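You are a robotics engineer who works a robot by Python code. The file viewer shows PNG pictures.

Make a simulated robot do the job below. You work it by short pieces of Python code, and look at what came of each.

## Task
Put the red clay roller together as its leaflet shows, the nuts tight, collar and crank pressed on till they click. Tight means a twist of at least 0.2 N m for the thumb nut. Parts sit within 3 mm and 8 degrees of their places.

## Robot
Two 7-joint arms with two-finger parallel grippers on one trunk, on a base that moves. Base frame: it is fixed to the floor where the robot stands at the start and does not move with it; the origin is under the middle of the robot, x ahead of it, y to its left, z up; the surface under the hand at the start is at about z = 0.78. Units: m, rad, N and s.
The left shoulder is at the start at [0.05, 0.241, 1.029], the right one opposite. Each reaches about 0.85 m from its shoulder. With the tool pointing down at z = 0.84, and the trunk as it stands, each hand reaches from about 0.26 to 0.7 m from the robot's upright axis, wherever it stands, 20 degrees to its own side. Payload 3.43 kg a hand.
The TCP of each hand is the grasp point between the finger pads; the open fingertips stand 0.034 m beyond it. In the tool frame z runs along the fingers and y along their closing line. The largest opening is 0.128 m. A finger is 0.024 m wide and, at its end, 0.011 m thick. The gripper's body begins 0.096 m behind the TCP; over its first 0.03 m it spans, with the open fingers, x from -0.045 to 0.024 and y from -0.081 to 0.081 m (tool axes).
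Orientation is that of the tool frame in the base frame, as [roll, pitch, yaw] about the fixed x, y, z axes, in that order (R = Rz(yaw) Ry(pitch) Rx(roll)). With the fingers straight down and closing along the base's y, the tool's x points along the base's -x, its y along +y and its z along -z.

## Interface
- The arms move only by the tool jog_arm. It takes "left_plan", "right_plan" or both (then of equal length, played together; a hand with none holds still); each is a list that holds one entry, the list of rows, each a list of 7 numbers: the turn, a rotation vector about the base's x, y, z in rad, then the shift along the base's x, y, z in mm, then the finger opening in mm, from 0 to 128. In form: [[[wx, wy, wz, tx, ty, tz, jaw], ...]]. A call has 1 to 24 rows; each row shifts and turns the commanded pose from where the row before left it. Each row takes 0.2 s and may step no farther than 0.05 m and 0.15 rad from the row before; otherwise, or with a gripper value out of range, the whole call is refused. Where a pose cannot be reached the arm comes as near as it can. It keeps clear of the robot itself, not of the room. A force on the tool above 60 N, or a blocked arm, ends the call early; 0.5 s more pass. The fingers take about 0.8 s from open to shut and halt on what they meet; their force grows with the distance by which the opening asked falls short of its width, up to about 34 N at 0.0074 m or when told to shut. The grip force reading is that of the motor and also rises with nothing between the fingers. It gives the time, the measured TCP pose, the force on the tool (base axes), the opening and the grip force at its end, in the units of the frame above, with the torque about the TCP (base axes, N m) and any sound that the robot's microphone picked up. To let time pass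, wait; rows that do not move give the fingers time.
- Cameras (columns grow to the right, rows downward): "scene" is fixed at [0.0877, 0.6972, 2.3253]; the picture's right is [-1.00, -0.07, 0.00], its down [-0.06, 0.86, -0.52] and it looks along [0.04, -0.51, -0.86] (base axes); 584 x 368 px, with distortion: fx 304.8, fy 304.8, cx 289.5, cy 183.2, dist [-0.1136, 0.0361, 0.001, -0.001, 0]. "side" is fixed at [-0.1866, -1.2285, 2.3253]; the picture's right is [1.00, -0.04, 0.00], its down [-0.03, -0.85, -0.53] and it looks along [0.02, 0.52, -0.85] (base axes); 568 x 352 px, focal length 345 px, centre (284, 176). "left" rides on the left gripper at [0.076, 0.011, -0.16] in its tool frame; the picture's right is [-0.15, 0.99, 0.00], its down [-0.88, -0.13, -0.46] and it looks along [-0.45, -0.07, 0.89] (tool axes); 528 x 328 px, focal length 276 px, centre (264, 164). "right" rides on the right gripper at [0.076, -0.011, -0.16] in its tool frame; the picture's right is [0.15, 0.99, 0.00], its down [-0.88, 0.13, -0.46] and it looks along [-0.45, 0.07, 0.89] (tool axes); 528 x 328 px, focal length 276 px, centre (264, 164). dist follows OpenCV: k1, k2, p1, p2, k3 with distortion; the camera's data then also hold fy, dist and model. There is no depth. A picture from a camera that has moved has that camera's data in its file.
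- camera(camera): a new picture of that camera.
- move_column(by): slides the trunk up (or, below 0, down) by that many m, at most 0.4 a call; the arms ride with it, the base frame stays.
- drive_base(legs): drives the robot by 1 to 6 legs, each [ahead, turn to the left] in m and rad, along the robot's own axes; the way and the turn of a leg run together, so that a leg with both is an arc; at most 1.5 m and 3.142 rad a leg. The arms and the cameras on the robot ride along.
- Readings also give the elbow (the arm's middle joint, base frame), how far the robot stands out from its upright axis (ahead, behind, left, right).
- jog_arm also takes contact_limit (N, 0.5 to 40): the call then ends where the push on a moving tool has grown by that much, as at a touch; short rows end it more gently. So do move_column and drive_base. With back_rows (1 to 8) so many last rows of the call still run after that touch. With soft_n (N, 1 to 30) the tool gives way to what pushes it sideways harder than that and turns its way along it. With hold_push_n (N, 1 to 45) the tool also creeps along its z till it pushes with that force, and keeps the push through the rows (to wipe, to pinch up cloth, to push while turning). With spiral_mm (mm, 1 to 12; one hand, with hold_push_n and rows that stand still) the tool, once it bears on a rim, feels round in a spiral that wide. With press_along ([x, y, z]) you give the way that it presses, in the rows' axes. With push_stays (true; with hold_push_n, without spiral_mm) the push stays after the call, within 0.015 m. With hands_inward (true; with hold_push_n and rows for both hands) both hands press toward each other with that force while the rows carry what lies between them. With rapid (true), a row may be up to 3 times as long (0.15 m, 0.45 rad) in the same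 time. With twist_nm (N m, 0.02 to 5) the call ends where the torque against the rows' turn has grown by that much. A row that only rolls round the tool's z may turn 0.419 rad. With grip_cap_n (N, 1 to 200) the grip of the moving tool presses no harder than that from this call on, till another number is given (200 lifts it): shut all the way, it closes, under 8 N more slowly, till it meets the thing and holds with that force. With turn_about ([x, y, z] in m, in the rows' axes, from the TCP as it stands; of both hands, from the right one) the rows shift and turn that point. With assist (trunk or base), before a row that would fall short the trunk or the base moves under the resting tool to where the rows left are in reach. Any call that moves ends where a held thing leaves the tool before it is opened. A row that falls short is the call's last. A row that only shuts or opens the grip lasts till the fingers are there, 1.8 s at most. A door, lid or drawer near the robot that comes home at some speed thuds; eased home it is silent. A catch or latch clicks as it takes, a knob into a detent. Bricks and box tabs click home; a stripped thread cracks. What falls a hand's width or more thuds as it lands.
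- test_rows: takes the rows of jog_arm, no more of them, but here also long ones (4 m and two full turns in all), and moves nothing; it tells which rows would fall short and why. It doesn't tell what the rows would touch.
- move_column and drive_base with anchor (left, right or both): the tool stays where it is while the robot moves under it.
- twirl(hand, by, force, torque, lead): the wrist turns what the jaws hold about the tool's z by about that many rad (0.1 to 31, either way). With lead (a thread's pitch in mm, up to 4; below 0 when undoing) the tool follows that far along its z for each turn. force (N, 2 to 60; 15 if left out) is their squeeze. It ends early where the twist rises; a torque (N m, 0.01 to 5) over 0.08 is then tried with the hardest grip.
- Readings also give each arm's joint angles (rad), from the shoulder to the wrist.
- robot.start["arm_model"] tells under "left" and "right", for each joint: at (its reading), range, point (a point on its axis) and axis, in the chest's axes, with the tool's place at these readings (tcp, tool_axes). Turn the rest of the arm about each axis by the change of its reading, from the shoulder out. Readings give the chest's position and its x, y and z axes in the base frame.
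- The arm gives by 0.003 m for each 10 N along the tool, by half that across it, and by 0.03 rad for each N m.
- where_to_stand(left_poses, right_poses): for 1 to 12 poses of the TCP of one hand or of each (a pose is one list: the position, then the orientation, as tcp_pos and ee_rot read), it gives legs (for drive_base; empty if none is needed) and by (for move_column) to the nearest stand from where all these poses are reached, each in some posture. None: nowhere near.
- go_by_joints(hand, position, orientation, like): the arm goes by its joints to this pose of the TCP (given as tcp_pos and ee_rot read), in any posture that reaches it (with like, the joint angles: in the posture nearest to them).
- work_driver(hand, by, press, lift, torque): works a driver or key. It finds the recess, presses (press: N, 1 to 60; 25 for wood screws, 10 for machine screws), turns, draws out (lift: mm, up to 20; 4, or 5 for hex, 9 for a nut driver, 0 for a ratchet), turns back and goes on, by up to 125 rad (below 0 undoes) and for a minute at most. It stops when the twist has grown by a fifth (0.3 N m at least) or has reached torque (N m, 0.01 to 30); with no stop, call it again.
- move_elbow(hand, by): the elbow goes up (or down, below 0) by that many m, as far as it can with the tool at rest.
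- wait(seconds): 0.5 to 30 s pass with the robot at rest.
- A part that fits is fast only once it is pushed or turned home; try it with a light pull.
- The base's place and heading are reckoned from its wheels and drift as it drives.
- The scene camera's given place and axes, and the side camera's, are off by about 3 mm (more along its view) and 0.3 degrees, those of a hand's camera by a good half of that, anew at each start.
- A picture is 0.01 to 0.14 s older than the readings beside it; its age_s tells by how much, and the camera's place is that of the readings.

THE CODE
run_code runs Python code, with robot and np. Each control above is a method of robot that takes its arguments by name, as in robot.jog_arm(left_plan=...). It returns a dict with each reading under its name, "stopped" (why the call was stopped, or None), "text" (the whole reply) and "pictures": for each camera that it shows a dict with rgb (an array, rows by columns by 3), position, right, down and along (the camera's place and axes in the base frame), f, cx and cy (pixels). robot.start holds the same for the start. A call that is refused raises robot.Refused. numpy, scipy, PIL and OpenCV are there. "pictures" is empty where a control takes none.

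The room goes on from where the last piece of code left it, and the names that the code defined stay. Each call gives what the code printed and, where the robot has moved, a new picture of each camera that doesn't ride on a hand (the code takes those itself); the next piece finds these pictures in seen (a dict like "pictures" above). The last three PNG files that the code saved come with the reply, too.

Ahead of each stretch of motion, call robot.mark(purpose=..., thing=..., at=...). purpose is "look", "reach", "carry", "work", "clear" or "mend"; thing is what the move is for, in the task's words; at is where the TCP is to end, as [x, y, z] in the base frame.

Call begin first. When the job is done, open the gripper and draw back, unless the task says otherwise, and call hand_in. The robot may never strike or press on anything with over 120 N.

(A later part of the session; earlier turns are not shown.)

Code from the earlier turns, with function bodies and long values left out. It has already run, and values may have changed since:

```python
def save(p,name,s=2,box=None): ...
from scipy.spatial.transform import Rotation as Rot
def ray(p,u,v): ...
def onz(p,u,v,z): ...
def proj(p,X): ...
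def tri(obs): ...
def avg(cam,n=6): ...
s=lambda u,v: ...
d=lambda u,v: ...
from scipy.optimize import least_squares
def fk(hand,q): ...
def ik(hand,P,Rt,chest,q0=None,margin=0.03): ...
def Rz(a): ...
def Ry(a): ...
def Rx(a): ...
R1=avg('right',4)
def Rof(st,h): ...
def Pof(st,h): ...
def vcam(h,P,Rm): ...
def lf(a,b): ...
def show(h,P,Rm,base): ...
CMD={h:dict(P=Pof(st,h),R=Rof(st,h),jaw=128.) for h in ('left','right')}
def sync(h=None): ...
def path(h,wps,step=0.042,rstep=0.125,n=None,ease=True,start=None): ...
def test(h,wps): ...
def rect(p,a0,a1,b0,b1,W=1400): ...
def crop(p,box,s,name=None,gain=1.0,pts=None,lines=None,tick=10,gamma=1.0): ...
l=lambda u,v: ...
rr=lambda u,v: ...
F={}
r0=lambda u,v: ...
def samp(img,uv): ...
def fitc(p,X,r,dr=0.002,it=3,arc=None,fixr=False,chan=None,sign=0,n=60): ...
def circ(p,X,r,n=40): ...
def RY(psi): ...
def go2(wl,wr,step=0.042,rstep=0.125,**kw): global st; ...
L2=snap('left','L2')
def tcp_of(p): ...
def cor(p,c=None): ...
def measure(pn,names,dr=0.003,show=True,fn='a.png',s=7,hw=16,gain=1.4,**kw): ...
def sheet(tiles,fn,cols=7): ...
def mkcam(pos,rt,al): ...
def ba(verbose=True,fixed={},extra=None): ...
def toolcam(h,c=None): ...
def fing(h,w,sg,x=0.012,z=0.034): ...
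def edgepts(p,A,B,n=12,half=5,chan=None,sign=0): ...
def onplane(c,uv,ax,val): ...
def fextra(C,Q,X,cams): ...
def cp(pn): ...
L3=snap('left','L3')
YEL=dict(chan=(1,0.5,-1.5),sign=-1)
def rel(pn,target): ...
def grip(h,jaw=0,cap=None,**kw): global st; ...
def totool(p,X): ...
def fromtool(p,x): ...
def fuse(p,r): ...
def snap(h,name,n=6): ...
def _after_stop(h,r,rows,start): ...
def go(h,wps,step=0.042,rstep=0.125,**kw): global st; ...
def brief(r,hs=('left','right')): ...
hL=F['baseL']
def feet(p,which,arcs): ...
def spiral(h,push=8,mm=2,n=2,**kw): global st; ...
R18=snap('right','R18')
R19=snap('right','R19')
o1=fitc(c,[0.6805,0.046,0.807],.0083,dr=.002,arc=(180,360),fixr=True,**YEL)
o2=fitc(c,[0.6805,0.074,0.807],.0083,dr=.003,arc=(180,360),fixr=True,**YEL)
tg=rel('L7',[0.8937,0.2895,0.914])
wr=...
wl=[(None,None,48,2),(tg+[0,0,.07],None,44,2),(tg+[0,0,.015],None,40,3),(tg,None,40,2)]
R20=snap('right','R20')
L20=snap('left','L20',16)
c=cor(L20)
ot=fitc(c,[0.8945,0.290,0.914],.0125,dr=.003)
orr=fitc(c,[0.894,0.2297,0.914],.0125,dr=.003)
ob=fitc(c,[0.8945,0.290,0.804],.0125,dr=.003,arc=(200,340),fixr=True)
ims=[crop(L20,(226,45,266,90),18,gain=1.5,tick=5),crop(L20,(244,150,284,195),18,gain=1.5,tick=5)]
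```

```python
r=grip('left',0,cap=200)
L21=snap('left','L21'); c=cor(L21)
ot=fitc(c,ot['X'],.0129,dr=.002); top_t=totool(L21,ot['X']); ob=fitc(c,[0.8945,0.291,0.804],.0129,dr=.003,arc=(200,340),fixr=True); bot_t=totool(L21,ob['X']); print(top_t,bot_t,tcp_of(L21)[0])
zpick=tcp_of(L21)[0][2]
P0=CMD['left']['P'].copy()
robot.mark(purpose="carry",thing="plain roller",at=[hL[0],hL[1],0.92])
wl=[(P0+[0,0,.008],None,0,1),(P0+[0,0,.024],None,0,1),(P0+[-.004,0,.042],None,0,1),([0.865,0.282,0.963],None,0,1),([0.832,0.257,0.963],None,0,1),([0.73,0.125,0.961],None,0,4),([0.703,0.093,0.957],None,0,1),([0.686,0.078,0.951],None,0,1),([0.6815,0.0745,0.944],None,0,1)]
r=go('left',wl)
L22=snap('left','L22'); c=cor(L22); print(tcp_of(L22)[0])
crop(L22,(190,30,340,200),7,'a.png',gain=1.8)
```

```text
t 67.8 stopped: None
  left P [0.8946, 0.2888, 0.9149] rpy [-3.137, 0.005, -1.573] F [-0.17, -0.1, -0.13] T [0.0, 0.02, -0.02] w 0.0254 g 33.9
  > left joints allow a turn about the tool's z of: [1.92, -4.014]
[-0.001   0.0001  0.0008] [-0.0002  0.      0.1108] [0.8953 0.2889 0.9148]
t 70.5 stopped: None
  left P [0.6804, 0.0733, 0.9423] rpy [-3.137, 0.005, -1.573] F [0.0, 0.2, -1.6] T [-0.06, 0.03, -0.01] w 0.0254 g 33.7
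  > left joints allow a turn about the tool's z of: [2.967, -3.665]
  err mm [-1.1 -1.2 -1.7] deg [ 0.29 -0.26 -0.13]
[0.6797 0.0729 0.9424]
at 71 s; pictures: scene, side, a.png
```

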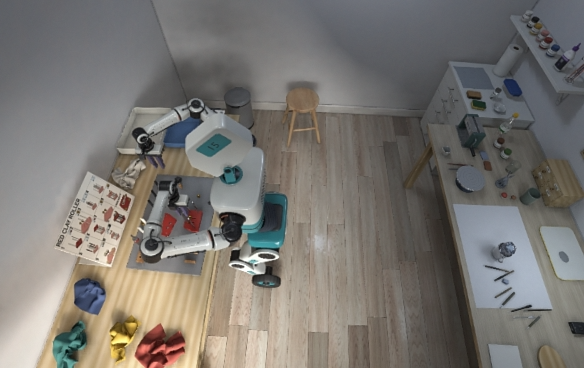

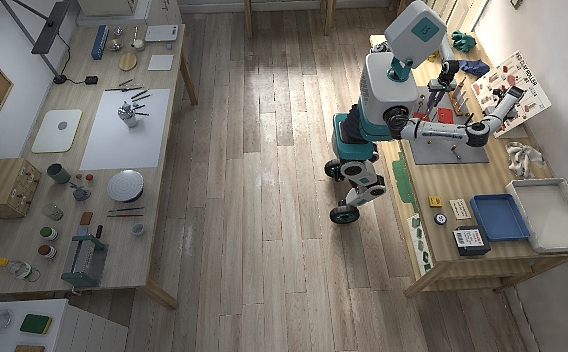

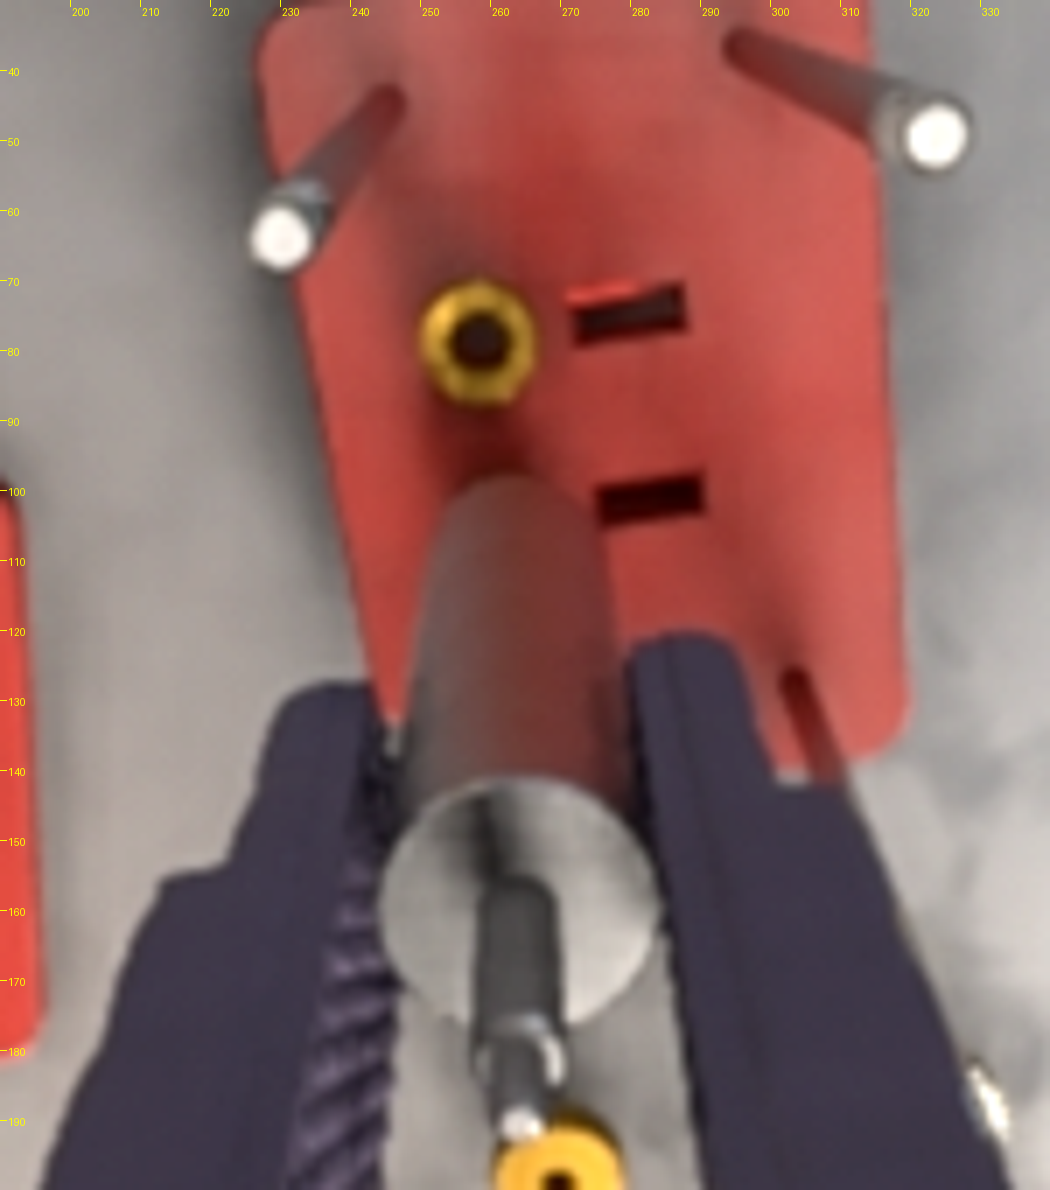

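```python
def edge_at(img,c,nn,half,sign=0):
    ss=np.linspace(-half,half,int(half*8)+1); g=np.gradient(samp(img,c+ss[:,None]*nn),axis=0); g=np.linalg.norm(g,axis=1) if not sign else sign*g.sum(1); i=np.argmax(g)
    if not 0<i<len(ss)-1: return None
    dd=0.5*(g[i-1]-g[i+1])/(g[i-1]-2*g[i]+g[i+1]-1e-9); return ss[i]+dd*(ss[1]-ss[0]),g[i]
def fitmodel(p,gen,x0,half=(3,2,1.5),prior=None,chan=None,sign=0):
    """gen(x)-> list of pixel polylines (N,2); fits x so that they lie on edges"""
    img=p['rgb'].astype(float)
    if chan is not None: img=(img@np.array(chan,float))[...,None]
    x=np.array(x0,float)
    for hf in half:
        T=[];N=[];W=[];idx=[];k=0
        for pl in gen(x):
            t=np.gradient(pl,axis=0);t/=np.linalg.norm(t,axis=1)[:,None];nn=np.stack([-t[:,1],t[:,0]],1)
            for c_,n_ in zip(pl,nn):
                e=edge_at(img,c_,n_,hf,sign) if (2<c_[0]<526 and 2<c_[1]<326) else None
                if e: T.append(c_+e[0]*n_);N.append(n_);W.append(e[1]);idx.append(k)
                k+=1
        T=np.array(T);N=np.array(N);W=np.minimum(np.array(W)/np.median(W),1.0)
        def f(x_):
            q=np.vstack(gen(x_))[idx]; r_=((q-T)*N).sum(1)*W/0.25
            return r_ if prior is None else np.r_[r_,(x_-np.array(x0))/np.array(prior)]
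        o=least_squares(f,x,loss='cauchy',x_scale=1e-3); x=o.x
    return x,np.median(abs(o.fun[:len(T)]))*.25,T
def cylgen(c,zt,zb,sides=(0.35,0.97),toparc=(0,360),r_fix=None,botarc=70,gaps=None):
    def gen(x):
        A=np.array([x[0],x[1],zt]);B=np.array([x[2],x[3],zb]);r=x[4]
        a=(B-A)/np.linalg.norm(B-A); v=c['position']-B; v-=a*(v@a); dist=np.linalg.norm(v); e1=v/dist; e2=np.cross(a,e1)
        out=[]
        if toparc:
            an=np.radians(np.linspace(*toparc,48)); out.append(proj(c,A+r*(np.cos(an)[:,None]*e1+np.sin(an)[:,None]*e2)))
        an=np.radians(np.linspace(-botarc,botarc,24)); out.append(proj(c,B+r*(np.cos(an)[:,None]*e1+np.sin(an)[:,None]*e2)))
        ph=np.arccos(r/dist); tt=np.linspace(*sides,20)[:,None]
        for s_ in (1,-1): out.append(proj(c,A+(B-A)*tt+r*(np.cos(ph)*e1+s_*np.sin(ph)*e2)))
        return out
    return gen
tcL=toolcam('left')
g=cylgen(tcL,0.0008,0.1108)
x,res,T=fitmodel(L22,g,[-.001,0,0,0,.0129]); print(x*1000,res)
x1,res,T1=fitmodel(L21,g,[-.001,0,0,0,.0129]); print(x1*1000,res)
c=cor(L22)
fo=feet(L22,['NR','FR','NL'],None); print({k:(v['X']) for k,v in fo.items()})
o1=fitc(c,[0.6805,0.047,0.807],.0084,dr=.002,**YEL); print(o1)
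for n in ('NR','FR'): print(n,fitc(c,np.r_[F['rod'+n][:2],0.9436],.0023,dr=.0018,chan=(1,1,1),sign=-1))
J=np.array([x[2],x[3],.1108])+0.012*np.array([(x[2]-x[0])/.11,(x[3]-x[1])/.11,1]); print('journal',fromtool(L22,J))
crop(L22,(220,60,310,185),9,'a.png',gain=1.8,lines=g(x),pts=T)
```

```text
[-0.8451  0.0106 -0.2825  0.0206 12.7168] 0.11516206238935318
[-1.1552  0.0301 -0.2122  0.0607 12.8432] 0.1496812489906067
{'NR': array([0.6389, 0.0141, 0.802 ]), 'FR': array([0.6897, 0.0138, 0.802 ]), 'NL': array([0.6399, 0.109 , 0.802 ])}
{'X': array([0.6817, 0.0472, 0.807 ]), 'r': np.float64(0.008364683982531184), 'uv': array([258.4383,  79.1337]), 'res': np.float64(0.04748199355634091), 'n': 60}
NR {'X': array([0.6389, 0.0138, 0.9436]), 'r': np.float64(0.002045079806684206), 'uv': array([323.839 ,  49.5089]), 'res': np.float64(0.014620964423542689), 'n': 60}
FR {'X': array([0.6888, 0.0135, 0.9436]), 'r': np.float64(0.0020956681323244393), 'uv': array([230.1589,  64.062 ]), 'res': np.float64(0.019790967764125898), 'n': 60}
journal [0.6801 0.0737 0.8196]
at 71 s; pictures: a.png
```

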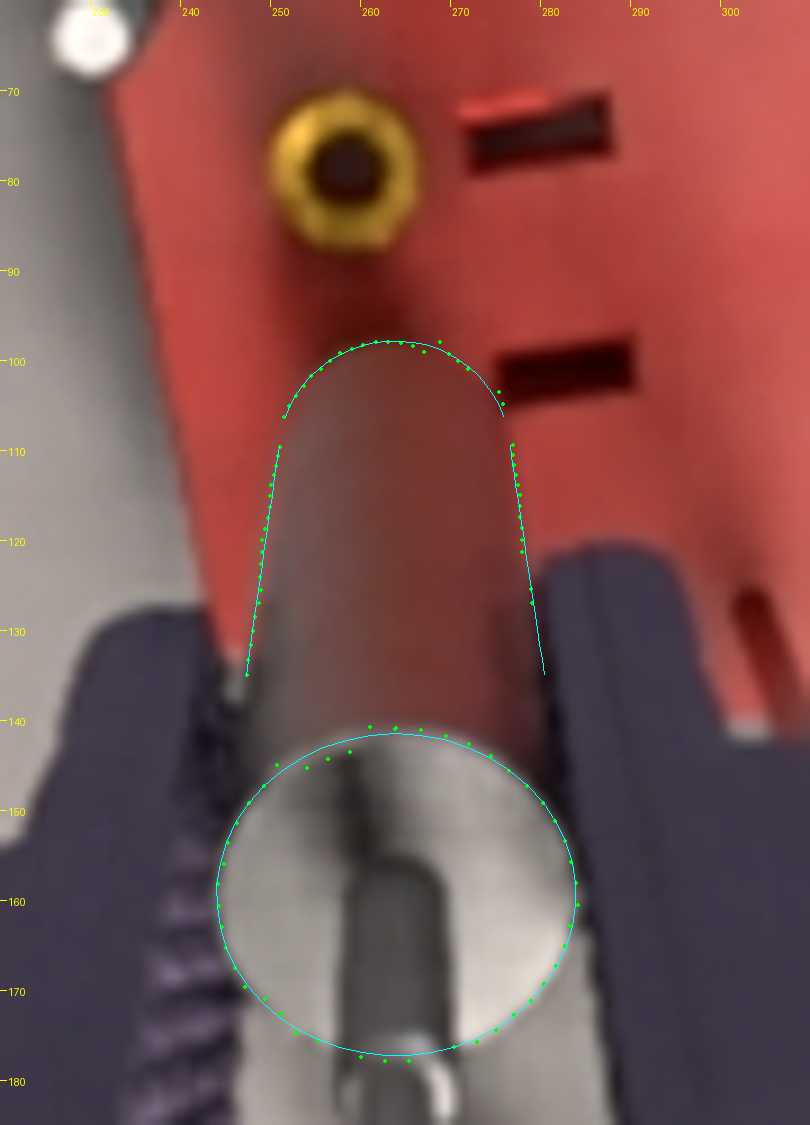

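```python
P0=CMD['left']['P']+[0.0018,0.001,0]
r=go('left',[(P0+[0,0,-.005],None,0,1),(P0+[0,0,-.029],None,0,12)],contact_limit=3)
L23=snap('left','L23'); print(tcp_of(L23)[0]); c=cor(L23)
x,res,T=fitmodel(L23,g,x); print(x*1000,res)
o1=fitc(c,[0.6805,0.047,0.807],.0084,dr=.002,**YEL); print(o1['X'], 'journal',fromtool(L23,J))
crop(L23,(220,60,310,185),7,'a.png',gain=1.8)
```

```text
t 73.6 stopped: stopped in row 13 (left hand): the force on the tool changed by as much as was asked; the commanded pose now lies on the row's line, as far along as the tool got
  left P [0.6824, 0.074, 0.9194] rpy [3.141, 0.004, -1.573] F [-1.2, -0.7, -0.7] T [-0.13, 0.14, -0.01] w 0.0254 g 33.8
  > left joints allow a turn about the tool's z of: [2.967, -3.665]
  err mm [-0.9 -1.5  0. ] deg [ 0.23  0.03 -0.13]
[0.6823 0.0746 0.9187]
[-0.8511  0.0209 -0.2657 -0.0465 12.7075] 0.11586788969539022
[0.6816 0.0475 0.807 ] journal [0.6822 0.0754 0.7959]
at 74 s; pictures: scene, side, a.png
```

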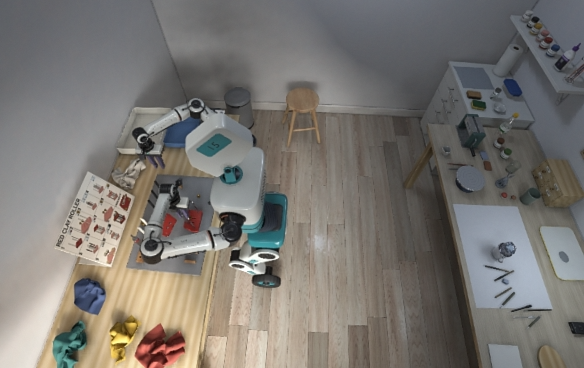

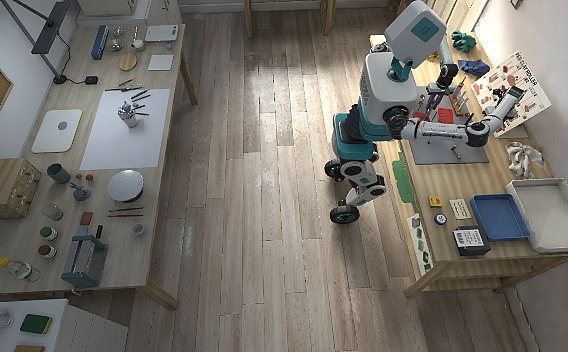

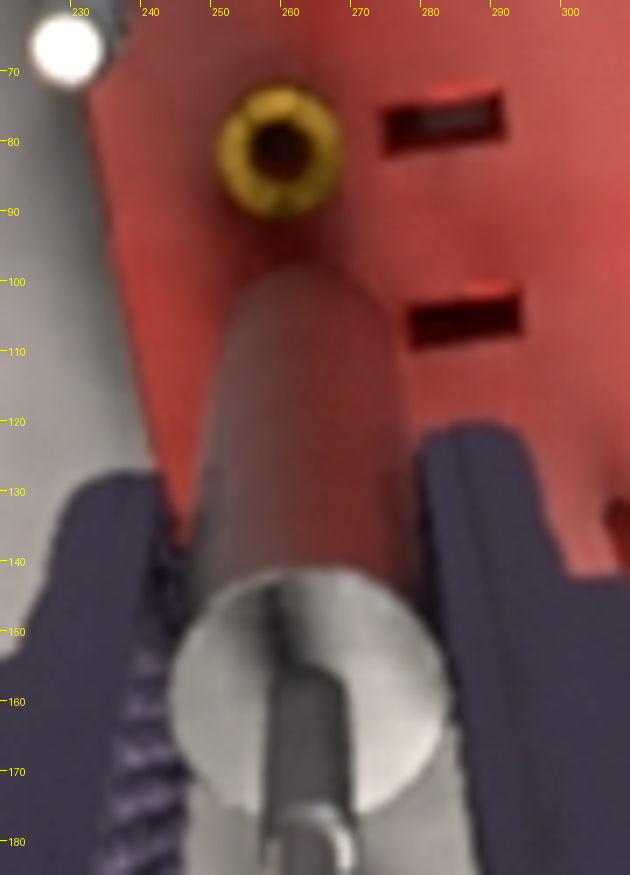

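```python
robot.mark(purpose="clear",thing="plain roller",at=[0.683,0.075,1.0])
r=grip('left',38)
P0=CMD['left']['P'].copy(); off=P0-tcp_of(L23)[0]; print(off)
tg=np.array([0.8945,0.2297,0.9145])+[0.0008,0.0004,0.001]
robot.mark(purpose="reach",thing="red-banded roller",at=list(tg))
wl=[(P0+[0,0,.03],None,40,1),(P0+[0,0.002,.068],None,40,1),(P0+[0.022,0.02,.095],None,40,1),([0.86,0.207,1.025],None,40,5),(tg+[-.006,-.004,.095],None,40,1),(tg+[0,0,.058],None,40,1),(tg+[0,0,.02],None,40,1),(tg,None,38,1)]
r=go('left',wl)
L24=snap('left','L24'); c=cor(L24); print(tcp_of(L24)[0])
zt=tcp_of(L24)[0][2]-0.914
g=cylgen(tcL,zt,zt+.11); x,res,T=fitmodel(L24,g,[0,0,0,0,.0128]); print(x*1000,res)
crop(L24,(190,0,340,220),5,'a.png',gain=1.6,lines=g(x))
```

```text
t 74.3 stopped: None
  left P [0.6823, 0.0747, 0.9197] rpy [-3.134, 0.001, -1.574] F [-0.42, -0.53, -0.18] T [-0.01, 0.03, -0.01] w 0.038 g 0.1
  > left joints allow a turn about the tool's z of: [2.967, -3.665]
[0.001  0.0009 0.0007]
t 77.3 stopped: None
  left P [0.8947, 0.2304, 0.9129] rpy [-3.134, 0.001, -1.573] F [0.0, 0.1, 0.2] T [0.0, 0.02, 0.02] w 0.038 g 0.1
  > left joints allow a turn about the tool's z of: [1.92, -4.014]
  err mm [-0.6  0.3 -2.6] deg [ 0.06 -0.44 -0.13]
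[0.8941 0.231  0.9131]
[ 1.3358  0.6014  1.7664  1.5112 12.9843] 0.09349451265382203
at 77 s; pictures: scene, side, a.png
```

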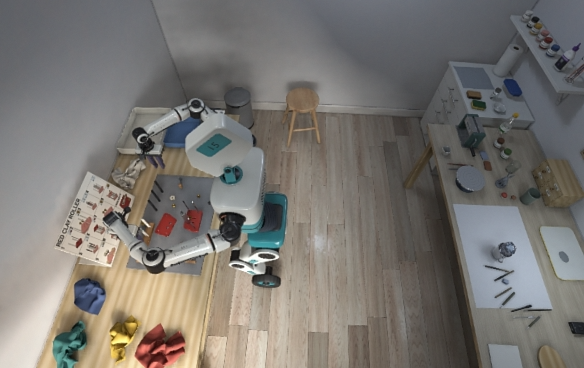

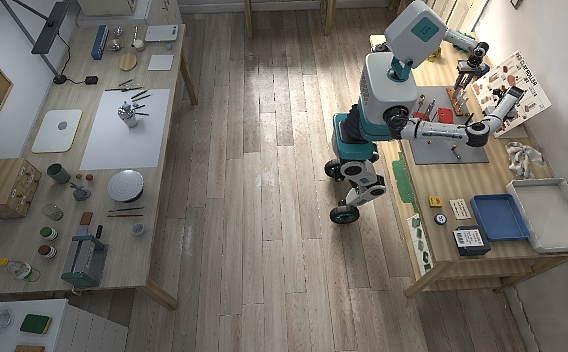

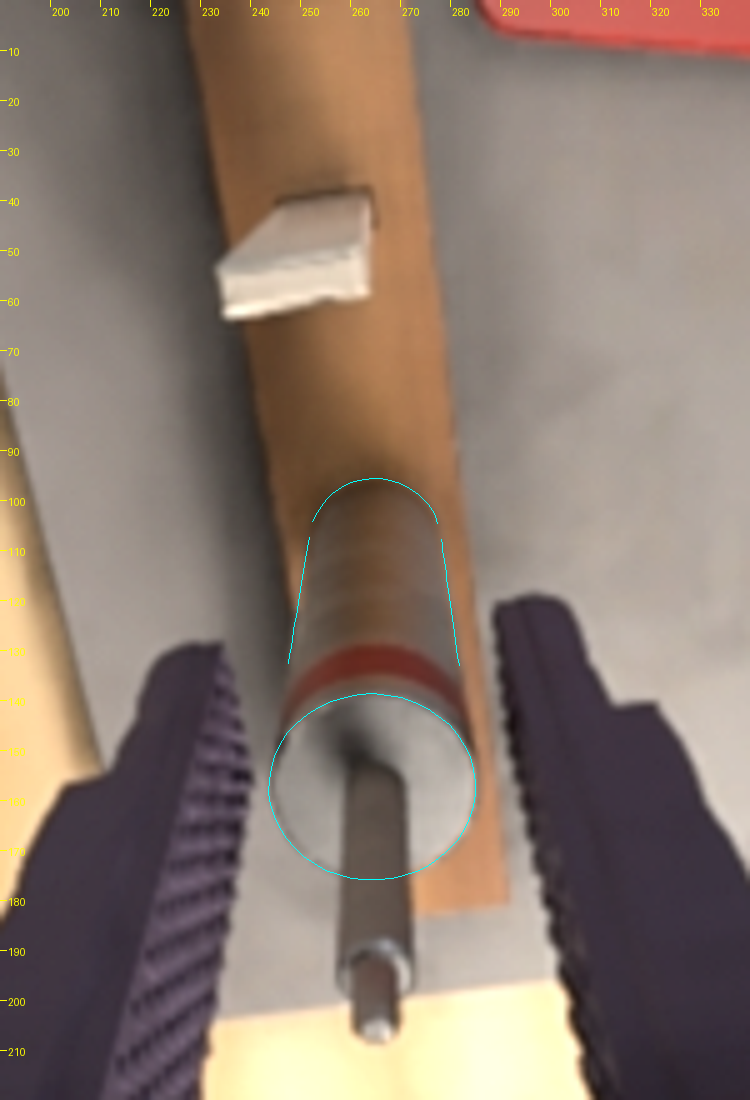

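```python
Rfix=Rot.from_rotvec(np.radians([-0.1,0.3,0])).as_matrix()
P0=CMD['left']['P']+[-0.0006,-0.0008,0]
r=go('left',[(P0,Rfix@CMD['left']['R'],32,1)]); CMD['left']['R']=RY(90)
r=grip('left',0)
L25=snap('left','L25'); zt=tcp_of(L25)[0][2]-0.914; zpick=tcp_of(L25)[0][2]
g=cylgen(tcL,zt,zt+.11); x,res,T=fitmodel(L25,g,[0,0,0,0,.0128]); print(x*1000,res,zpick)
hR=np.array([0.6815,0.0475])
robot.mark(purpose="carry",thing="red-banded roller",at=[hR[0],hR[1],0.918])
wl=[(P0+[0,0,.008],None,0,1),(P0+[0,0,.024],None,0,1),(P0+[-.004,0,.042],None,0,1),([0.865,0.225,0.963],None,0,1),([0.832,0.20,0.963],None,0,1),([0.755,0.075,0.961],None,0,4),([0.735,0.049,0.958],None,0,1),([0.705,0.0425,0.954],None,0,1),([0.688,0.044,0.949],None,0,1),([0.6825,0.0468,0.9435],None,0,1)]
r=go('left',wl)
L26=snap('left','L26'); c=cor(L26); print(tcp_of(L26)[0])
x,res,T=fitmodel(L26,g,x); print(x*1000,res)
crop(L26,(190,30,340,215),7,'a.png',gain=1.8,lines=g(x))
```

```text
t 77.8 stopped: None
  left P [0.8952, 0.2295, 0.9151] rpy [3.14, -0.001, -1.573] F [0.1, 0.2, -0.7] T [0.01, -0.03, 0.03] w 0.0319 g 0.1
  > left joints allow a turn about the tool's z of: [2.094, -4.014]
  err mm [ 0.5  0.2 -0.4] deg [ 0.04 -0.21 -0.13]
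t 78.4 stopped: None
  left P [0.8952, 0.2294, 0.9151] rpy [3.14, -0.001, -1.573] F [-0.1, 0.13, -0.14] T [-0.01, 0.0, 0.02] w 0.025 g 34.0
  > left joints allow a turn about the tool's z of: [2.094, -4.014]
[ 0.2205 -0.228   0.7241 -0.1185 12.8646] 0.1318426340629582 0.9147307191625583
t 81.3 stopped: None
  left P [0.6802, 0.047, 0.9423] rpy [3.14, -0.001, -1.573] F [0.6, -0.6, -3.0] T [0.01, 0.01, 0.0] w 0.025 g 33.8
  > left joints allow a turn about the tool's z of: [2.967, -3.84]
  err mm [-2.3  0.2 -1.2] deg [-0.06  0.09 -0.13]
[0.6801 0.0469 0.9424]
[ 0.2828 -0.1811  0.452  -0.554  12.9476] 0.1722078649481196
at 81 s; pictures: scene, side, a.png
```

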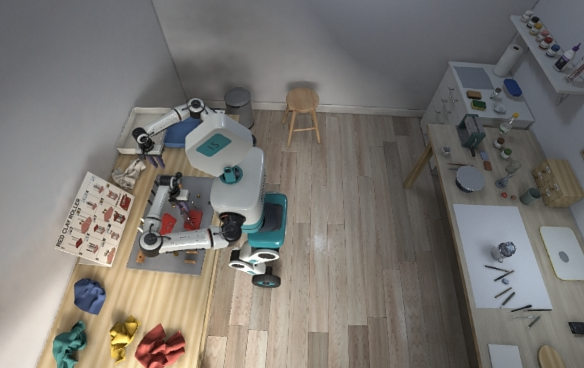

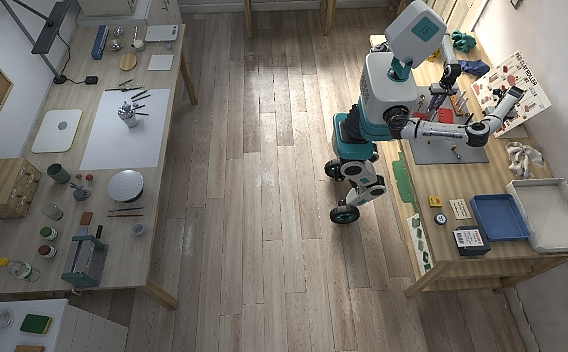

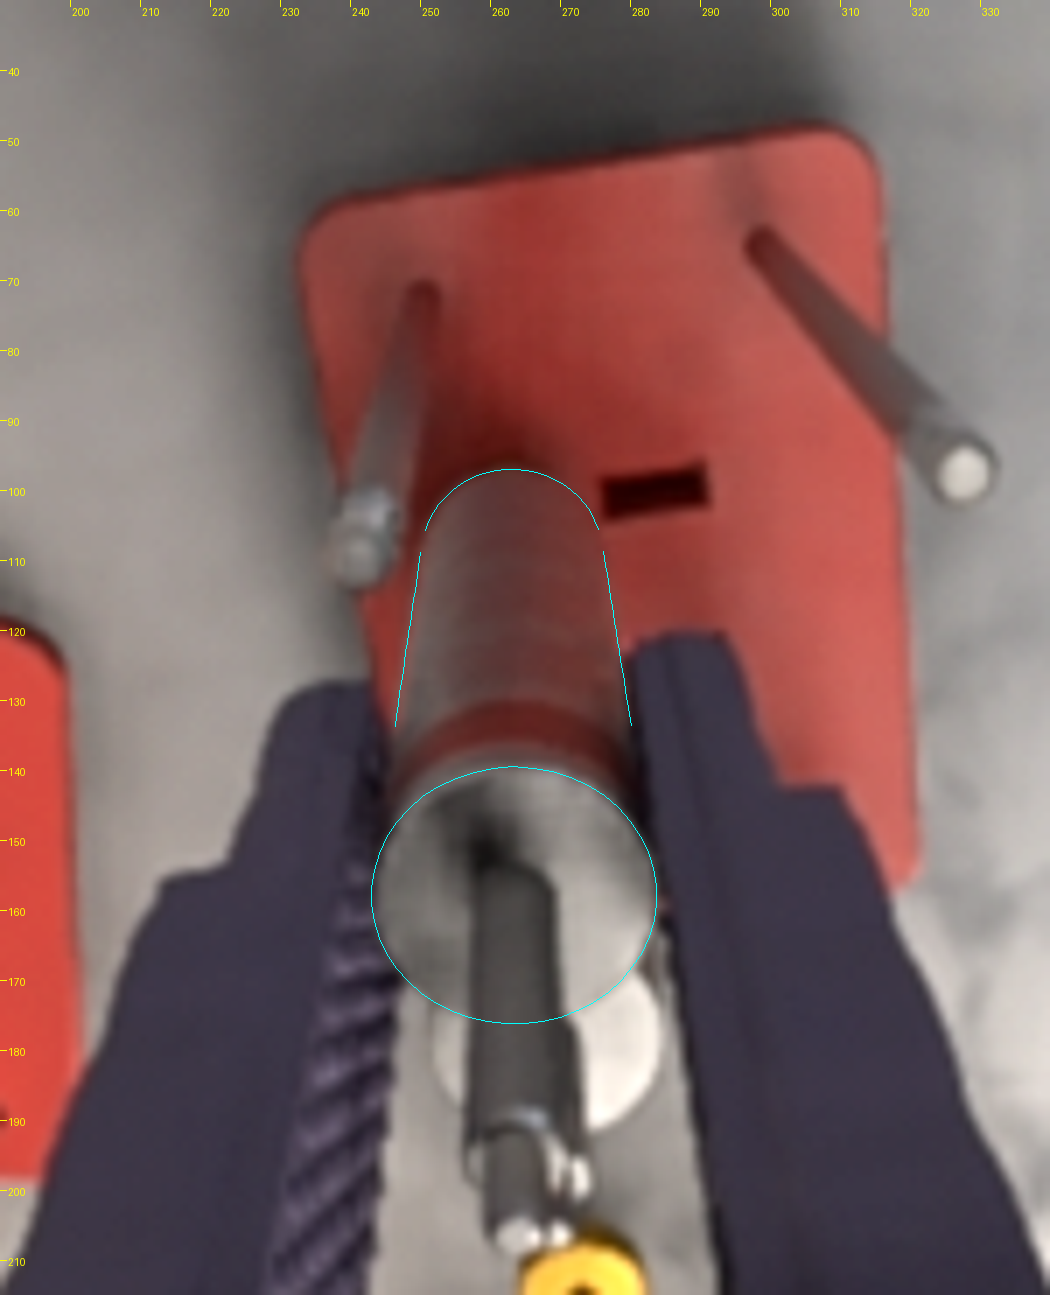

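```python
def rectgen(c,z,ang=None):
    def gen(x):
        a=x[4] if ang is None else ang
        e1=np.array([np.cos(a),np.sin(a),0]);e2=np.array([-np.sin(a),np.cos(a),0]);C=np.array([x[0],x[1],z]);l,w=x[2]/2,x[3]/2
        t=np.linspace(-.8,.8,14)[:,None];t2=np.linspace(-.5,.5,5)[:,None]
        return [proj(c,C+l*t*e1-w*e2),proj(c,C+l*e1+w*t2*e2),proj(c,C-l*t*e1+w*e2),proj(c,C-l*e1-w*t2*e2)]
    return gen
BA_=-0.006
for nm,p in (('L22',L22),('L23',L23),('L26',L26)):
    c=cor(p); fo=feet(p,['NR','FR'],None); o=fitc(c,np.r_[F['rodNR'][:2],0.9436],.0021,dr=.0015,chan=(1,1,1),sign=-1)
    s1,res,T=fitmodel(p,rectgen(c,0.801,BA_),[0.658,0.047,0.017,0.006],half=(2.5,1.5,1),chan=(1,0,0))
    print(nm,fo['NR']['X'],fo['FR']['X'],o['X'],'slotR',s1,res)
    if nm!='L26': print('   slotL',fitmodel(p,rectgen(c,0.801,BA_),[0.658,0.075,0.017,0.006],half=(2.5,1.5,1),chan=(1,0,0))[:2])
def jour(x,zt,L=.11,e=.012): return np.array([x[2],x[3],zt+L])+e*np.array([(x[2]-x[0])/L,(x[3]-x[1])/L,1])
print(fromtool(L26,jour(x,zt)), fromtool(L26,jour([.00022,-.0002,.0007,-.00012],zt)))
```

```text
L22 [0.6389 0.0141 0.802 ] [0.6897 0.0138 0.802 ] [0.6389 0.0138 0.9436] slotR [0.6591 0.048  0.0166 0.0059] 0.05451284813286118
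   slotL (array([0.6594, 0.0756, 0.0165, 0.0065]), np.float64(0.041206307036715226))
L23 [0.6387 0.0145 0.802 ] [0.6894 0.0142 0.802 ] [0.6391 0.0141 0.9436] slotR [0.659  0.0483 0.0166 0.0061] 0.06885511161734276
   slotL (array([0.6591, 0.0761, 0.016 , 0.0062]), np.float64(0.08646749991982039))
L26 [0.6379 0.0144 0.802 ] [0.6886 0.014  0.802 ] [0.6383 0.0136 0.9436] slotR [0.658  0.0479 0.0163 0.0063] 0.048347953755642145
[0.6803 0.0464 0.8197] [0.6798 0.0461 0.8197]
at 81 s; pictures: none, as the robot has not moved
```

```python
P0=CMD['left']['P']+[0.0005,0.0007,0]
r=go('left',[(P0+[0,0,-.005],None,0,1),(P0+[0,0,-.029],None,0,12)],contact_limit=3)
L27=snap('left','L27'); print(tcp_of(L27)[0]); c=cor(L27)
x,res,T=fitmodel(L27,g,x); print(x*1000,res)
s1,res,T=fitmodel(L27,rectgen(c,0.801,BA_),[0.658,0.047,0.017,0.006],half=(2.5,1.5,1),chan=(1,0,0)); print(s1,'journal',fromtool(L27,jour(x,zt)))
crop(L27,(220,50,340,215),6,'a.png',gain=1.8)
```

```text
t 84.5 stopped: stopped in row 13 (left hand): the force on the tool changed by as much as was asked; the commanded pose now lies on the row's line, as far along as the tool got
  left P [0.6826, 0.0472, 0.9189] rpy [3.138, -0.001, -1.573] F [-0.3, -0.1, -2.6] T [0.0, 0.03, 0.02] w 0.025 g 33.5
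  > left joints allow a turn about the tool's z of: [2.967, -3.665]
  err mm [-0.4 -0.3  0. ] deg [-0.06  0.21 -0.13]
[0.6828 0.0481 0.9189]
[ 0.1744 -0.1331  0.407  -0.6252 12.9604] 0.19201102495371314
[0.6591 0.0489 0.0162 0.0062] journal [0.6831 0.0477 0.7961]
at 84 s; pictures: scene, side, a.png
```

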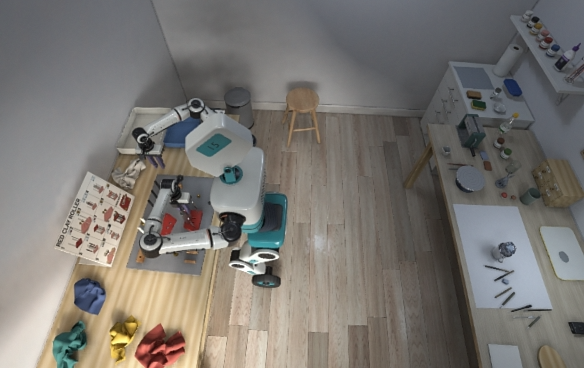

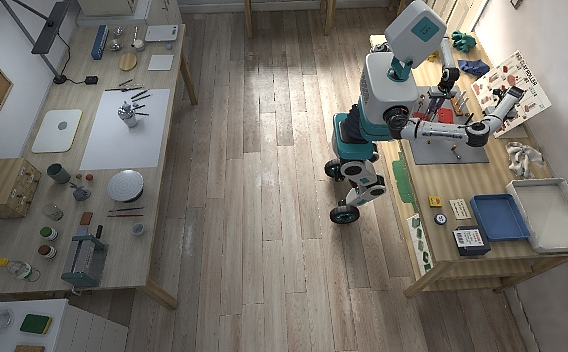

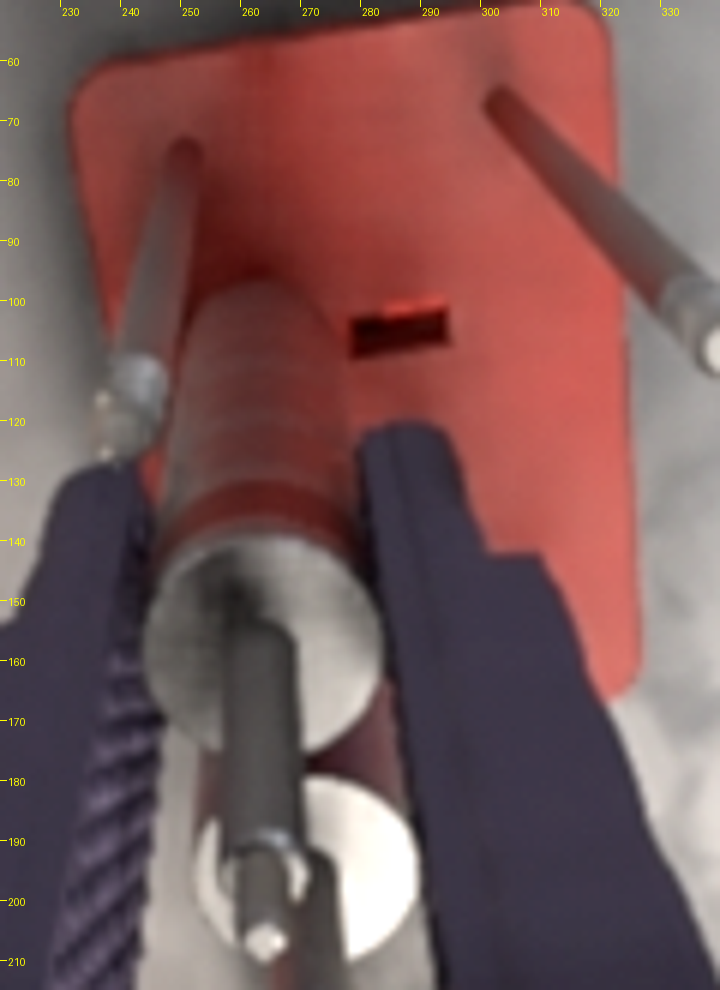

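```python
ims=[crop(L2,(40,115,130,215),7,gain=1.5),crop(R1,(410,120,500,220),7,gain=1.3)]
sheet([np.array(i) for i in ims],'a.png',2)
crop(L24,(225,30,275,70),18,'b.png',gain=1.3,tick=5)
print('s2 top',tri([(cor(L24),248.3,56.3),(cp('R1'),235+1267/5,836/5),(cp('L2'),207/2.8,562/2.8)]))
print('s1 top',tri([(cp('L1'),160+510/7,130+432/7),(cp('R1'),235+1111/5,813/5),(cp('L2'),149/2.8,457/2.8)]))
```

```text
s2 top (array([0.8927, 0.1684, 0.9192]), [array([-0.5, -0.8]), array([-0.2, -0.2]), array([0.2, 0.6])])
s1 top (array([0.8936, 0.1207, 0.9169]), [array([-0.3,  0.1]), array([-0.1,  0.3]), array([0.8, 0.3])])
at 84 s; pictures: a.png, b.png
```

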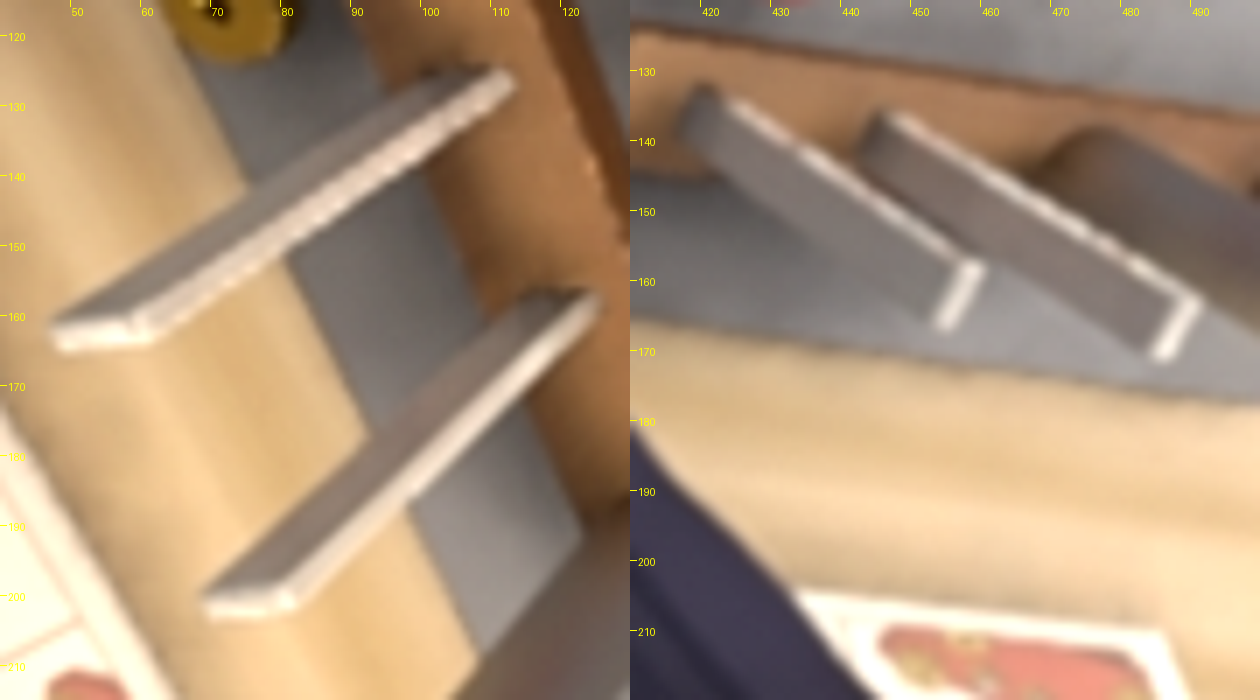

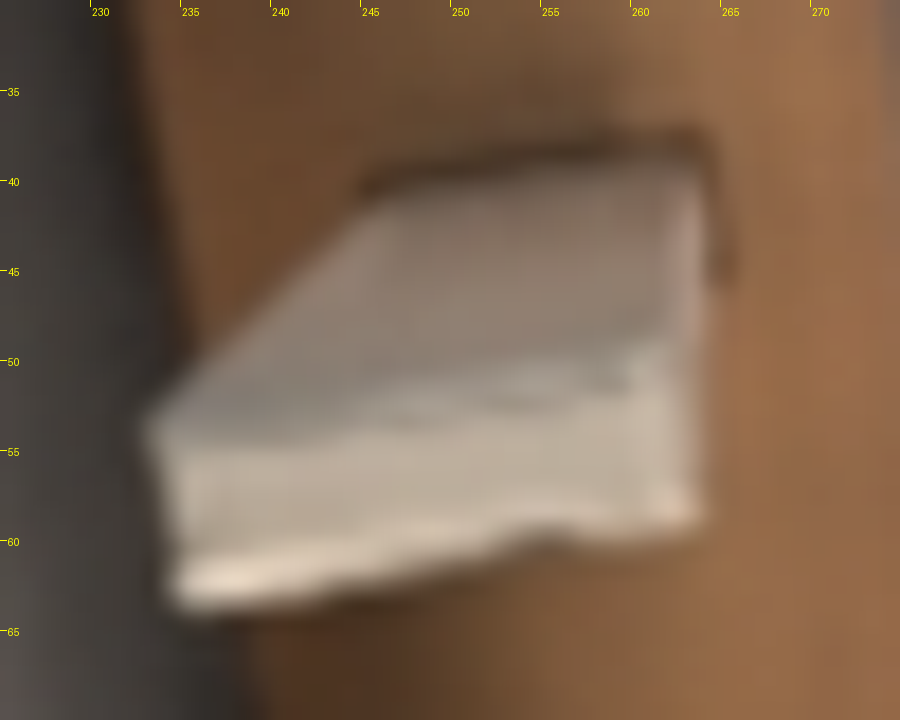

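```python
for uv in [(843,338),(858,365),(872,395),(892,396),(905,420),(925,450),(945,500),(965,545),(1000,612)]:
    X=onplane(tcL,(uv[0]/2.8,uv[1]/2.8),0,0.012); print('h above tip %.1f thick %.1f'%(34-X[2]*1000,X[1]*1000-17.95))
P0=CMD['left']['P'].copy()
tg=np.array([0.887,0.169,0.935])
wl=[(P0+[0,0,.03],None,40,1),(P0+[0,0.0,.068],None,40,1),(P0+[0.005,0.003,.10],None,38,1),([0.72,0.07,1.025],RY(76),34,2),([0.875,0.162,1.005],RY(6),22,10),(tg+[0,0,.04],RY(0),20,1),(tg+[0,0,.015],None,18,1),(tg,None,18,1)]
test('left',wl+[(tg+[0,0,.03],None,None),([0.60,0.16,0.97],None,None),([0.60,0.06,0.97],None,None),([0.652,0.048,0.96],None,None),([0.652,0.048,0.93],None,None),([0.652,0.048,1.1],None,None)])
```

```text
h above tip 5.2 thick 10.3
h above tip 25.2 thick 11.3
h above tip 43.3 thick 11.7
h above tip 45.3 thick 15.4
h above tip 57.3 thick 15.7
h above tip 70.5 thick 16.7
h above tip 87.7 thick 16.1
h above tip 100.3 thick 15.9
h above tip 115.2 thick 16.3
every row is in reach
at 84 s; pictures: scene, side
```

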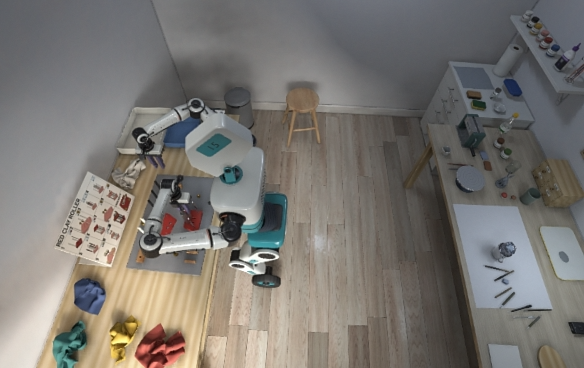

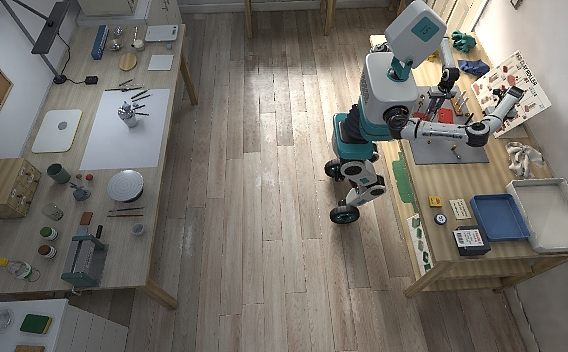

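```python
robot.mark(purpose="clear",thing="red-banded roller",at=[0.683,0.048,1.02])
r=grip('left',38)
tg=np.array([0.887,0.169,0.925])
wl=[(P0+[0,0,.03],None,40,1),(P0+[0,0.0,.068],None,40,1),(P0+[0.005,0.003,.10],None,38,1),([0.72,0.07,1.025],RY(76),34,2),([0.875,0.162,1.0],RY(6),22,10),(tg+[0,0,.045],RY(0),20,1),(tg+[0,0,.015],None,18,1),(tg,None,18,1)]
robot.mark(purpose="reach",thing="scraper",at=list(tg))
r=go('left',wl)
L28=snap('left','L28'); c=cor(L28); print(tcp_of(L28)[0])
crop(L28,(170,60,330,200),7,'a.png',gain=1.3)
```

```text
t 85.2 stopped: None
  left P [0.6828, 0.0472, 0.9189] rpy [3.14, -0.001, -1.573] F [0.0, 0.08, -0.92] T [0.01, 0.0, -0.02] w 0.038 g 0.1
  > left joints allow a turn about the tool's z of: [2.967, -3.665]
t 89.6 stopped: None
  left P [0.8856, 0.1682, 0.9231] rpy [3.14, 0.002, -3.142] F [0.2, 0.5, 0.0] T [0.05, -0.02, -0.03] w 0.0183 g 0.0
  > left joints allow a turn about the tool's z of: [0.524, -5.411]
  err mm [-1.4 -0.8 -1.9] deg [ 0.09 -0.11 -0.02]
[0.8863 0.1686 0.9226]
at 90 s; pictures: scene, side, a.png
```

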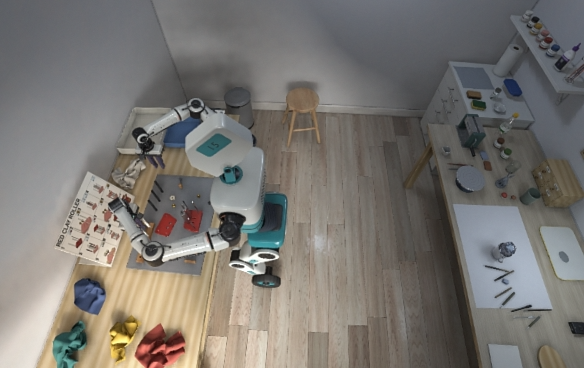

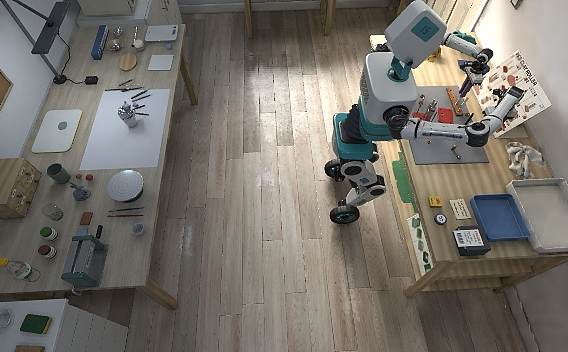

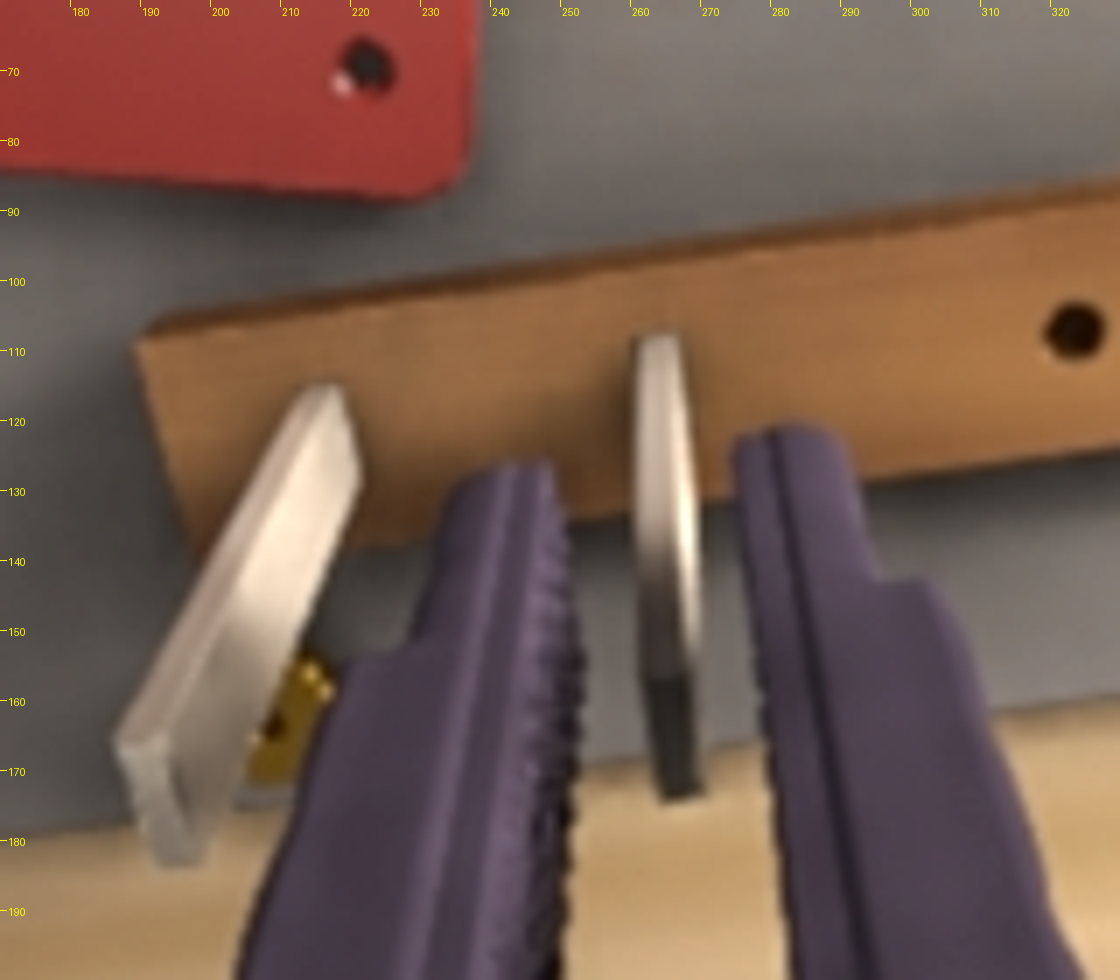

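```python
print('top near',onz(c,265.2,156.6,0.917),'top far',onz(c,267.4,174.2,0.917),'foot near',onz(c,263.9,107.7,0.803))
print('s1 top near',onz(c,190,166,0.917),'far',onz(c,195.7,183.5,0.917),'foot',onz(c,216.3,114.8,0.803))
print('rack hole',onz(c,323.5,107,0.803),tri([(c,323.5,107)]+[(cor(L24),*proj(cor(L24),[0.894,0.2297,0.803])[0])]))
print([totool(L28,onz(c,*a)) for a in [(265.2,156.6,0.917),(267.4,174.2,0.917),(263.9,107.7,0.803)]])
print('s1',tri([(c,192.8,174.8),(cp('R1'),235+1111/5,813/5),(cp('L2'),149/2.8,457/2.8)]))
print('s2',tri([(c,266.3,165.6),(cor(L24),248.3,56.3),(cp('R1'),235+1267/5,836/5),(cp('L2'),207/2.8,562/2.8)]))
```

```text
top near [0.8871 0.1694 0.917 ] top far [0.9003 0.1689 0.917 ] foot near [0.8862 0.1688 0.803 ]
s1 top near [0.8864 0.119  0.917 ] far [0.9001 0.1192 0.917 ] foot [0.8862 0.1192 0.803 ]
rack hole [0.8947 0.229  0.803 ] (array([0.8938, 0.2286, 0.8063]), [array([0.2, 0.1]), array([ 0. , -0.2])])
[array([-0.0008,  0.0008,  0.0056]), array([-0.0141,  0.0003,  0.0057]), array([0.0003, 0.0002, 0.1196])]
s1 (array([0.8926, 0.1195, 0.9185]), [array([0. , 0.2]), array([0.1, 0. ]), array([ 0.1, -0.1])])
s2 (array([0.8929, 0.1687, 0.9188]), [array([-0.7,  0.1]), array([-0.7, -0. ]), array([-0.2, -0.2]), array([0.4, 0.7])])
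at 90 s; pictures: none, as the robot has not moved
```

```python
r=grip('left',0)
L29=snap('left','L29'); zpick=tcp_of(L29)[0][2]; print(tcp_of(L29)[0])
P0=CMD['left']['P'].copy()
robot.mark(purpose="carry",thing="scraper",at=[0.6523,0.048,0.925])
wl=[(P0+[0,0,.008],None,0,1),(P0+[0,0,.024],None,0,1),(P0+[-.008,0,.038],None,0,1),([0.85,0.171,0.965],None,0,1),([0.675,0.168,0.965],None,0,4),([0.635,0.158,0.965],None,0,1),([0.607,0.135,0.964],None,0,1),([0.598,0.10,0.962],None,0,1),([0.604,0.068,0.959],None,0,1),([0.624,0.051,0.954],None,0,1),([0.642,0.0485,0.949],None,0,1),([0.650,0.0485,0.945],None,0,1)]
r=go('left',wl)
L30=snap('left','L30'); c=cor(L30); print(tcp_of(L30)[0])
ims=[crop(p,(215,80,325,215),7,gain=1.5) for p in (L29,L30)]
sheet([np.array(i) for i in ims],'a.png',2); save(L30,'l.png',2.5)
```

```text
t 90.2 stopped: None
  left P [0.8855, 0.1681, 0.9231] rpy [3.14, 0.002, 3.14] F [0.13, 0.25, -0.09] T [0.02, 0.04, -0.02] w 0.0038 g 33.5
  > left joints allow a turn about the tool's z of: [0.524, -5.411]
[0.8862 0.1685 0.9227]
t 93.7 stopped: None
  left P [0.647, 0.0481, 0.945] rpy [3.14, 0.002, 3.14] F [-0.7, 0.0, -0.6] T [-0.01, 0.01, -0.02] w 0.0038 g 34.1
  > left joints allow a turn about the tool's z of: [1.571, -5.411]
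  err mm [-3.  -0.4  0. ] deg [ 0.09 -0.11 -0.09]
[0.647  0.0485 0.9446]
at 94 s; pictures: scene, side, a.png, l.png
```

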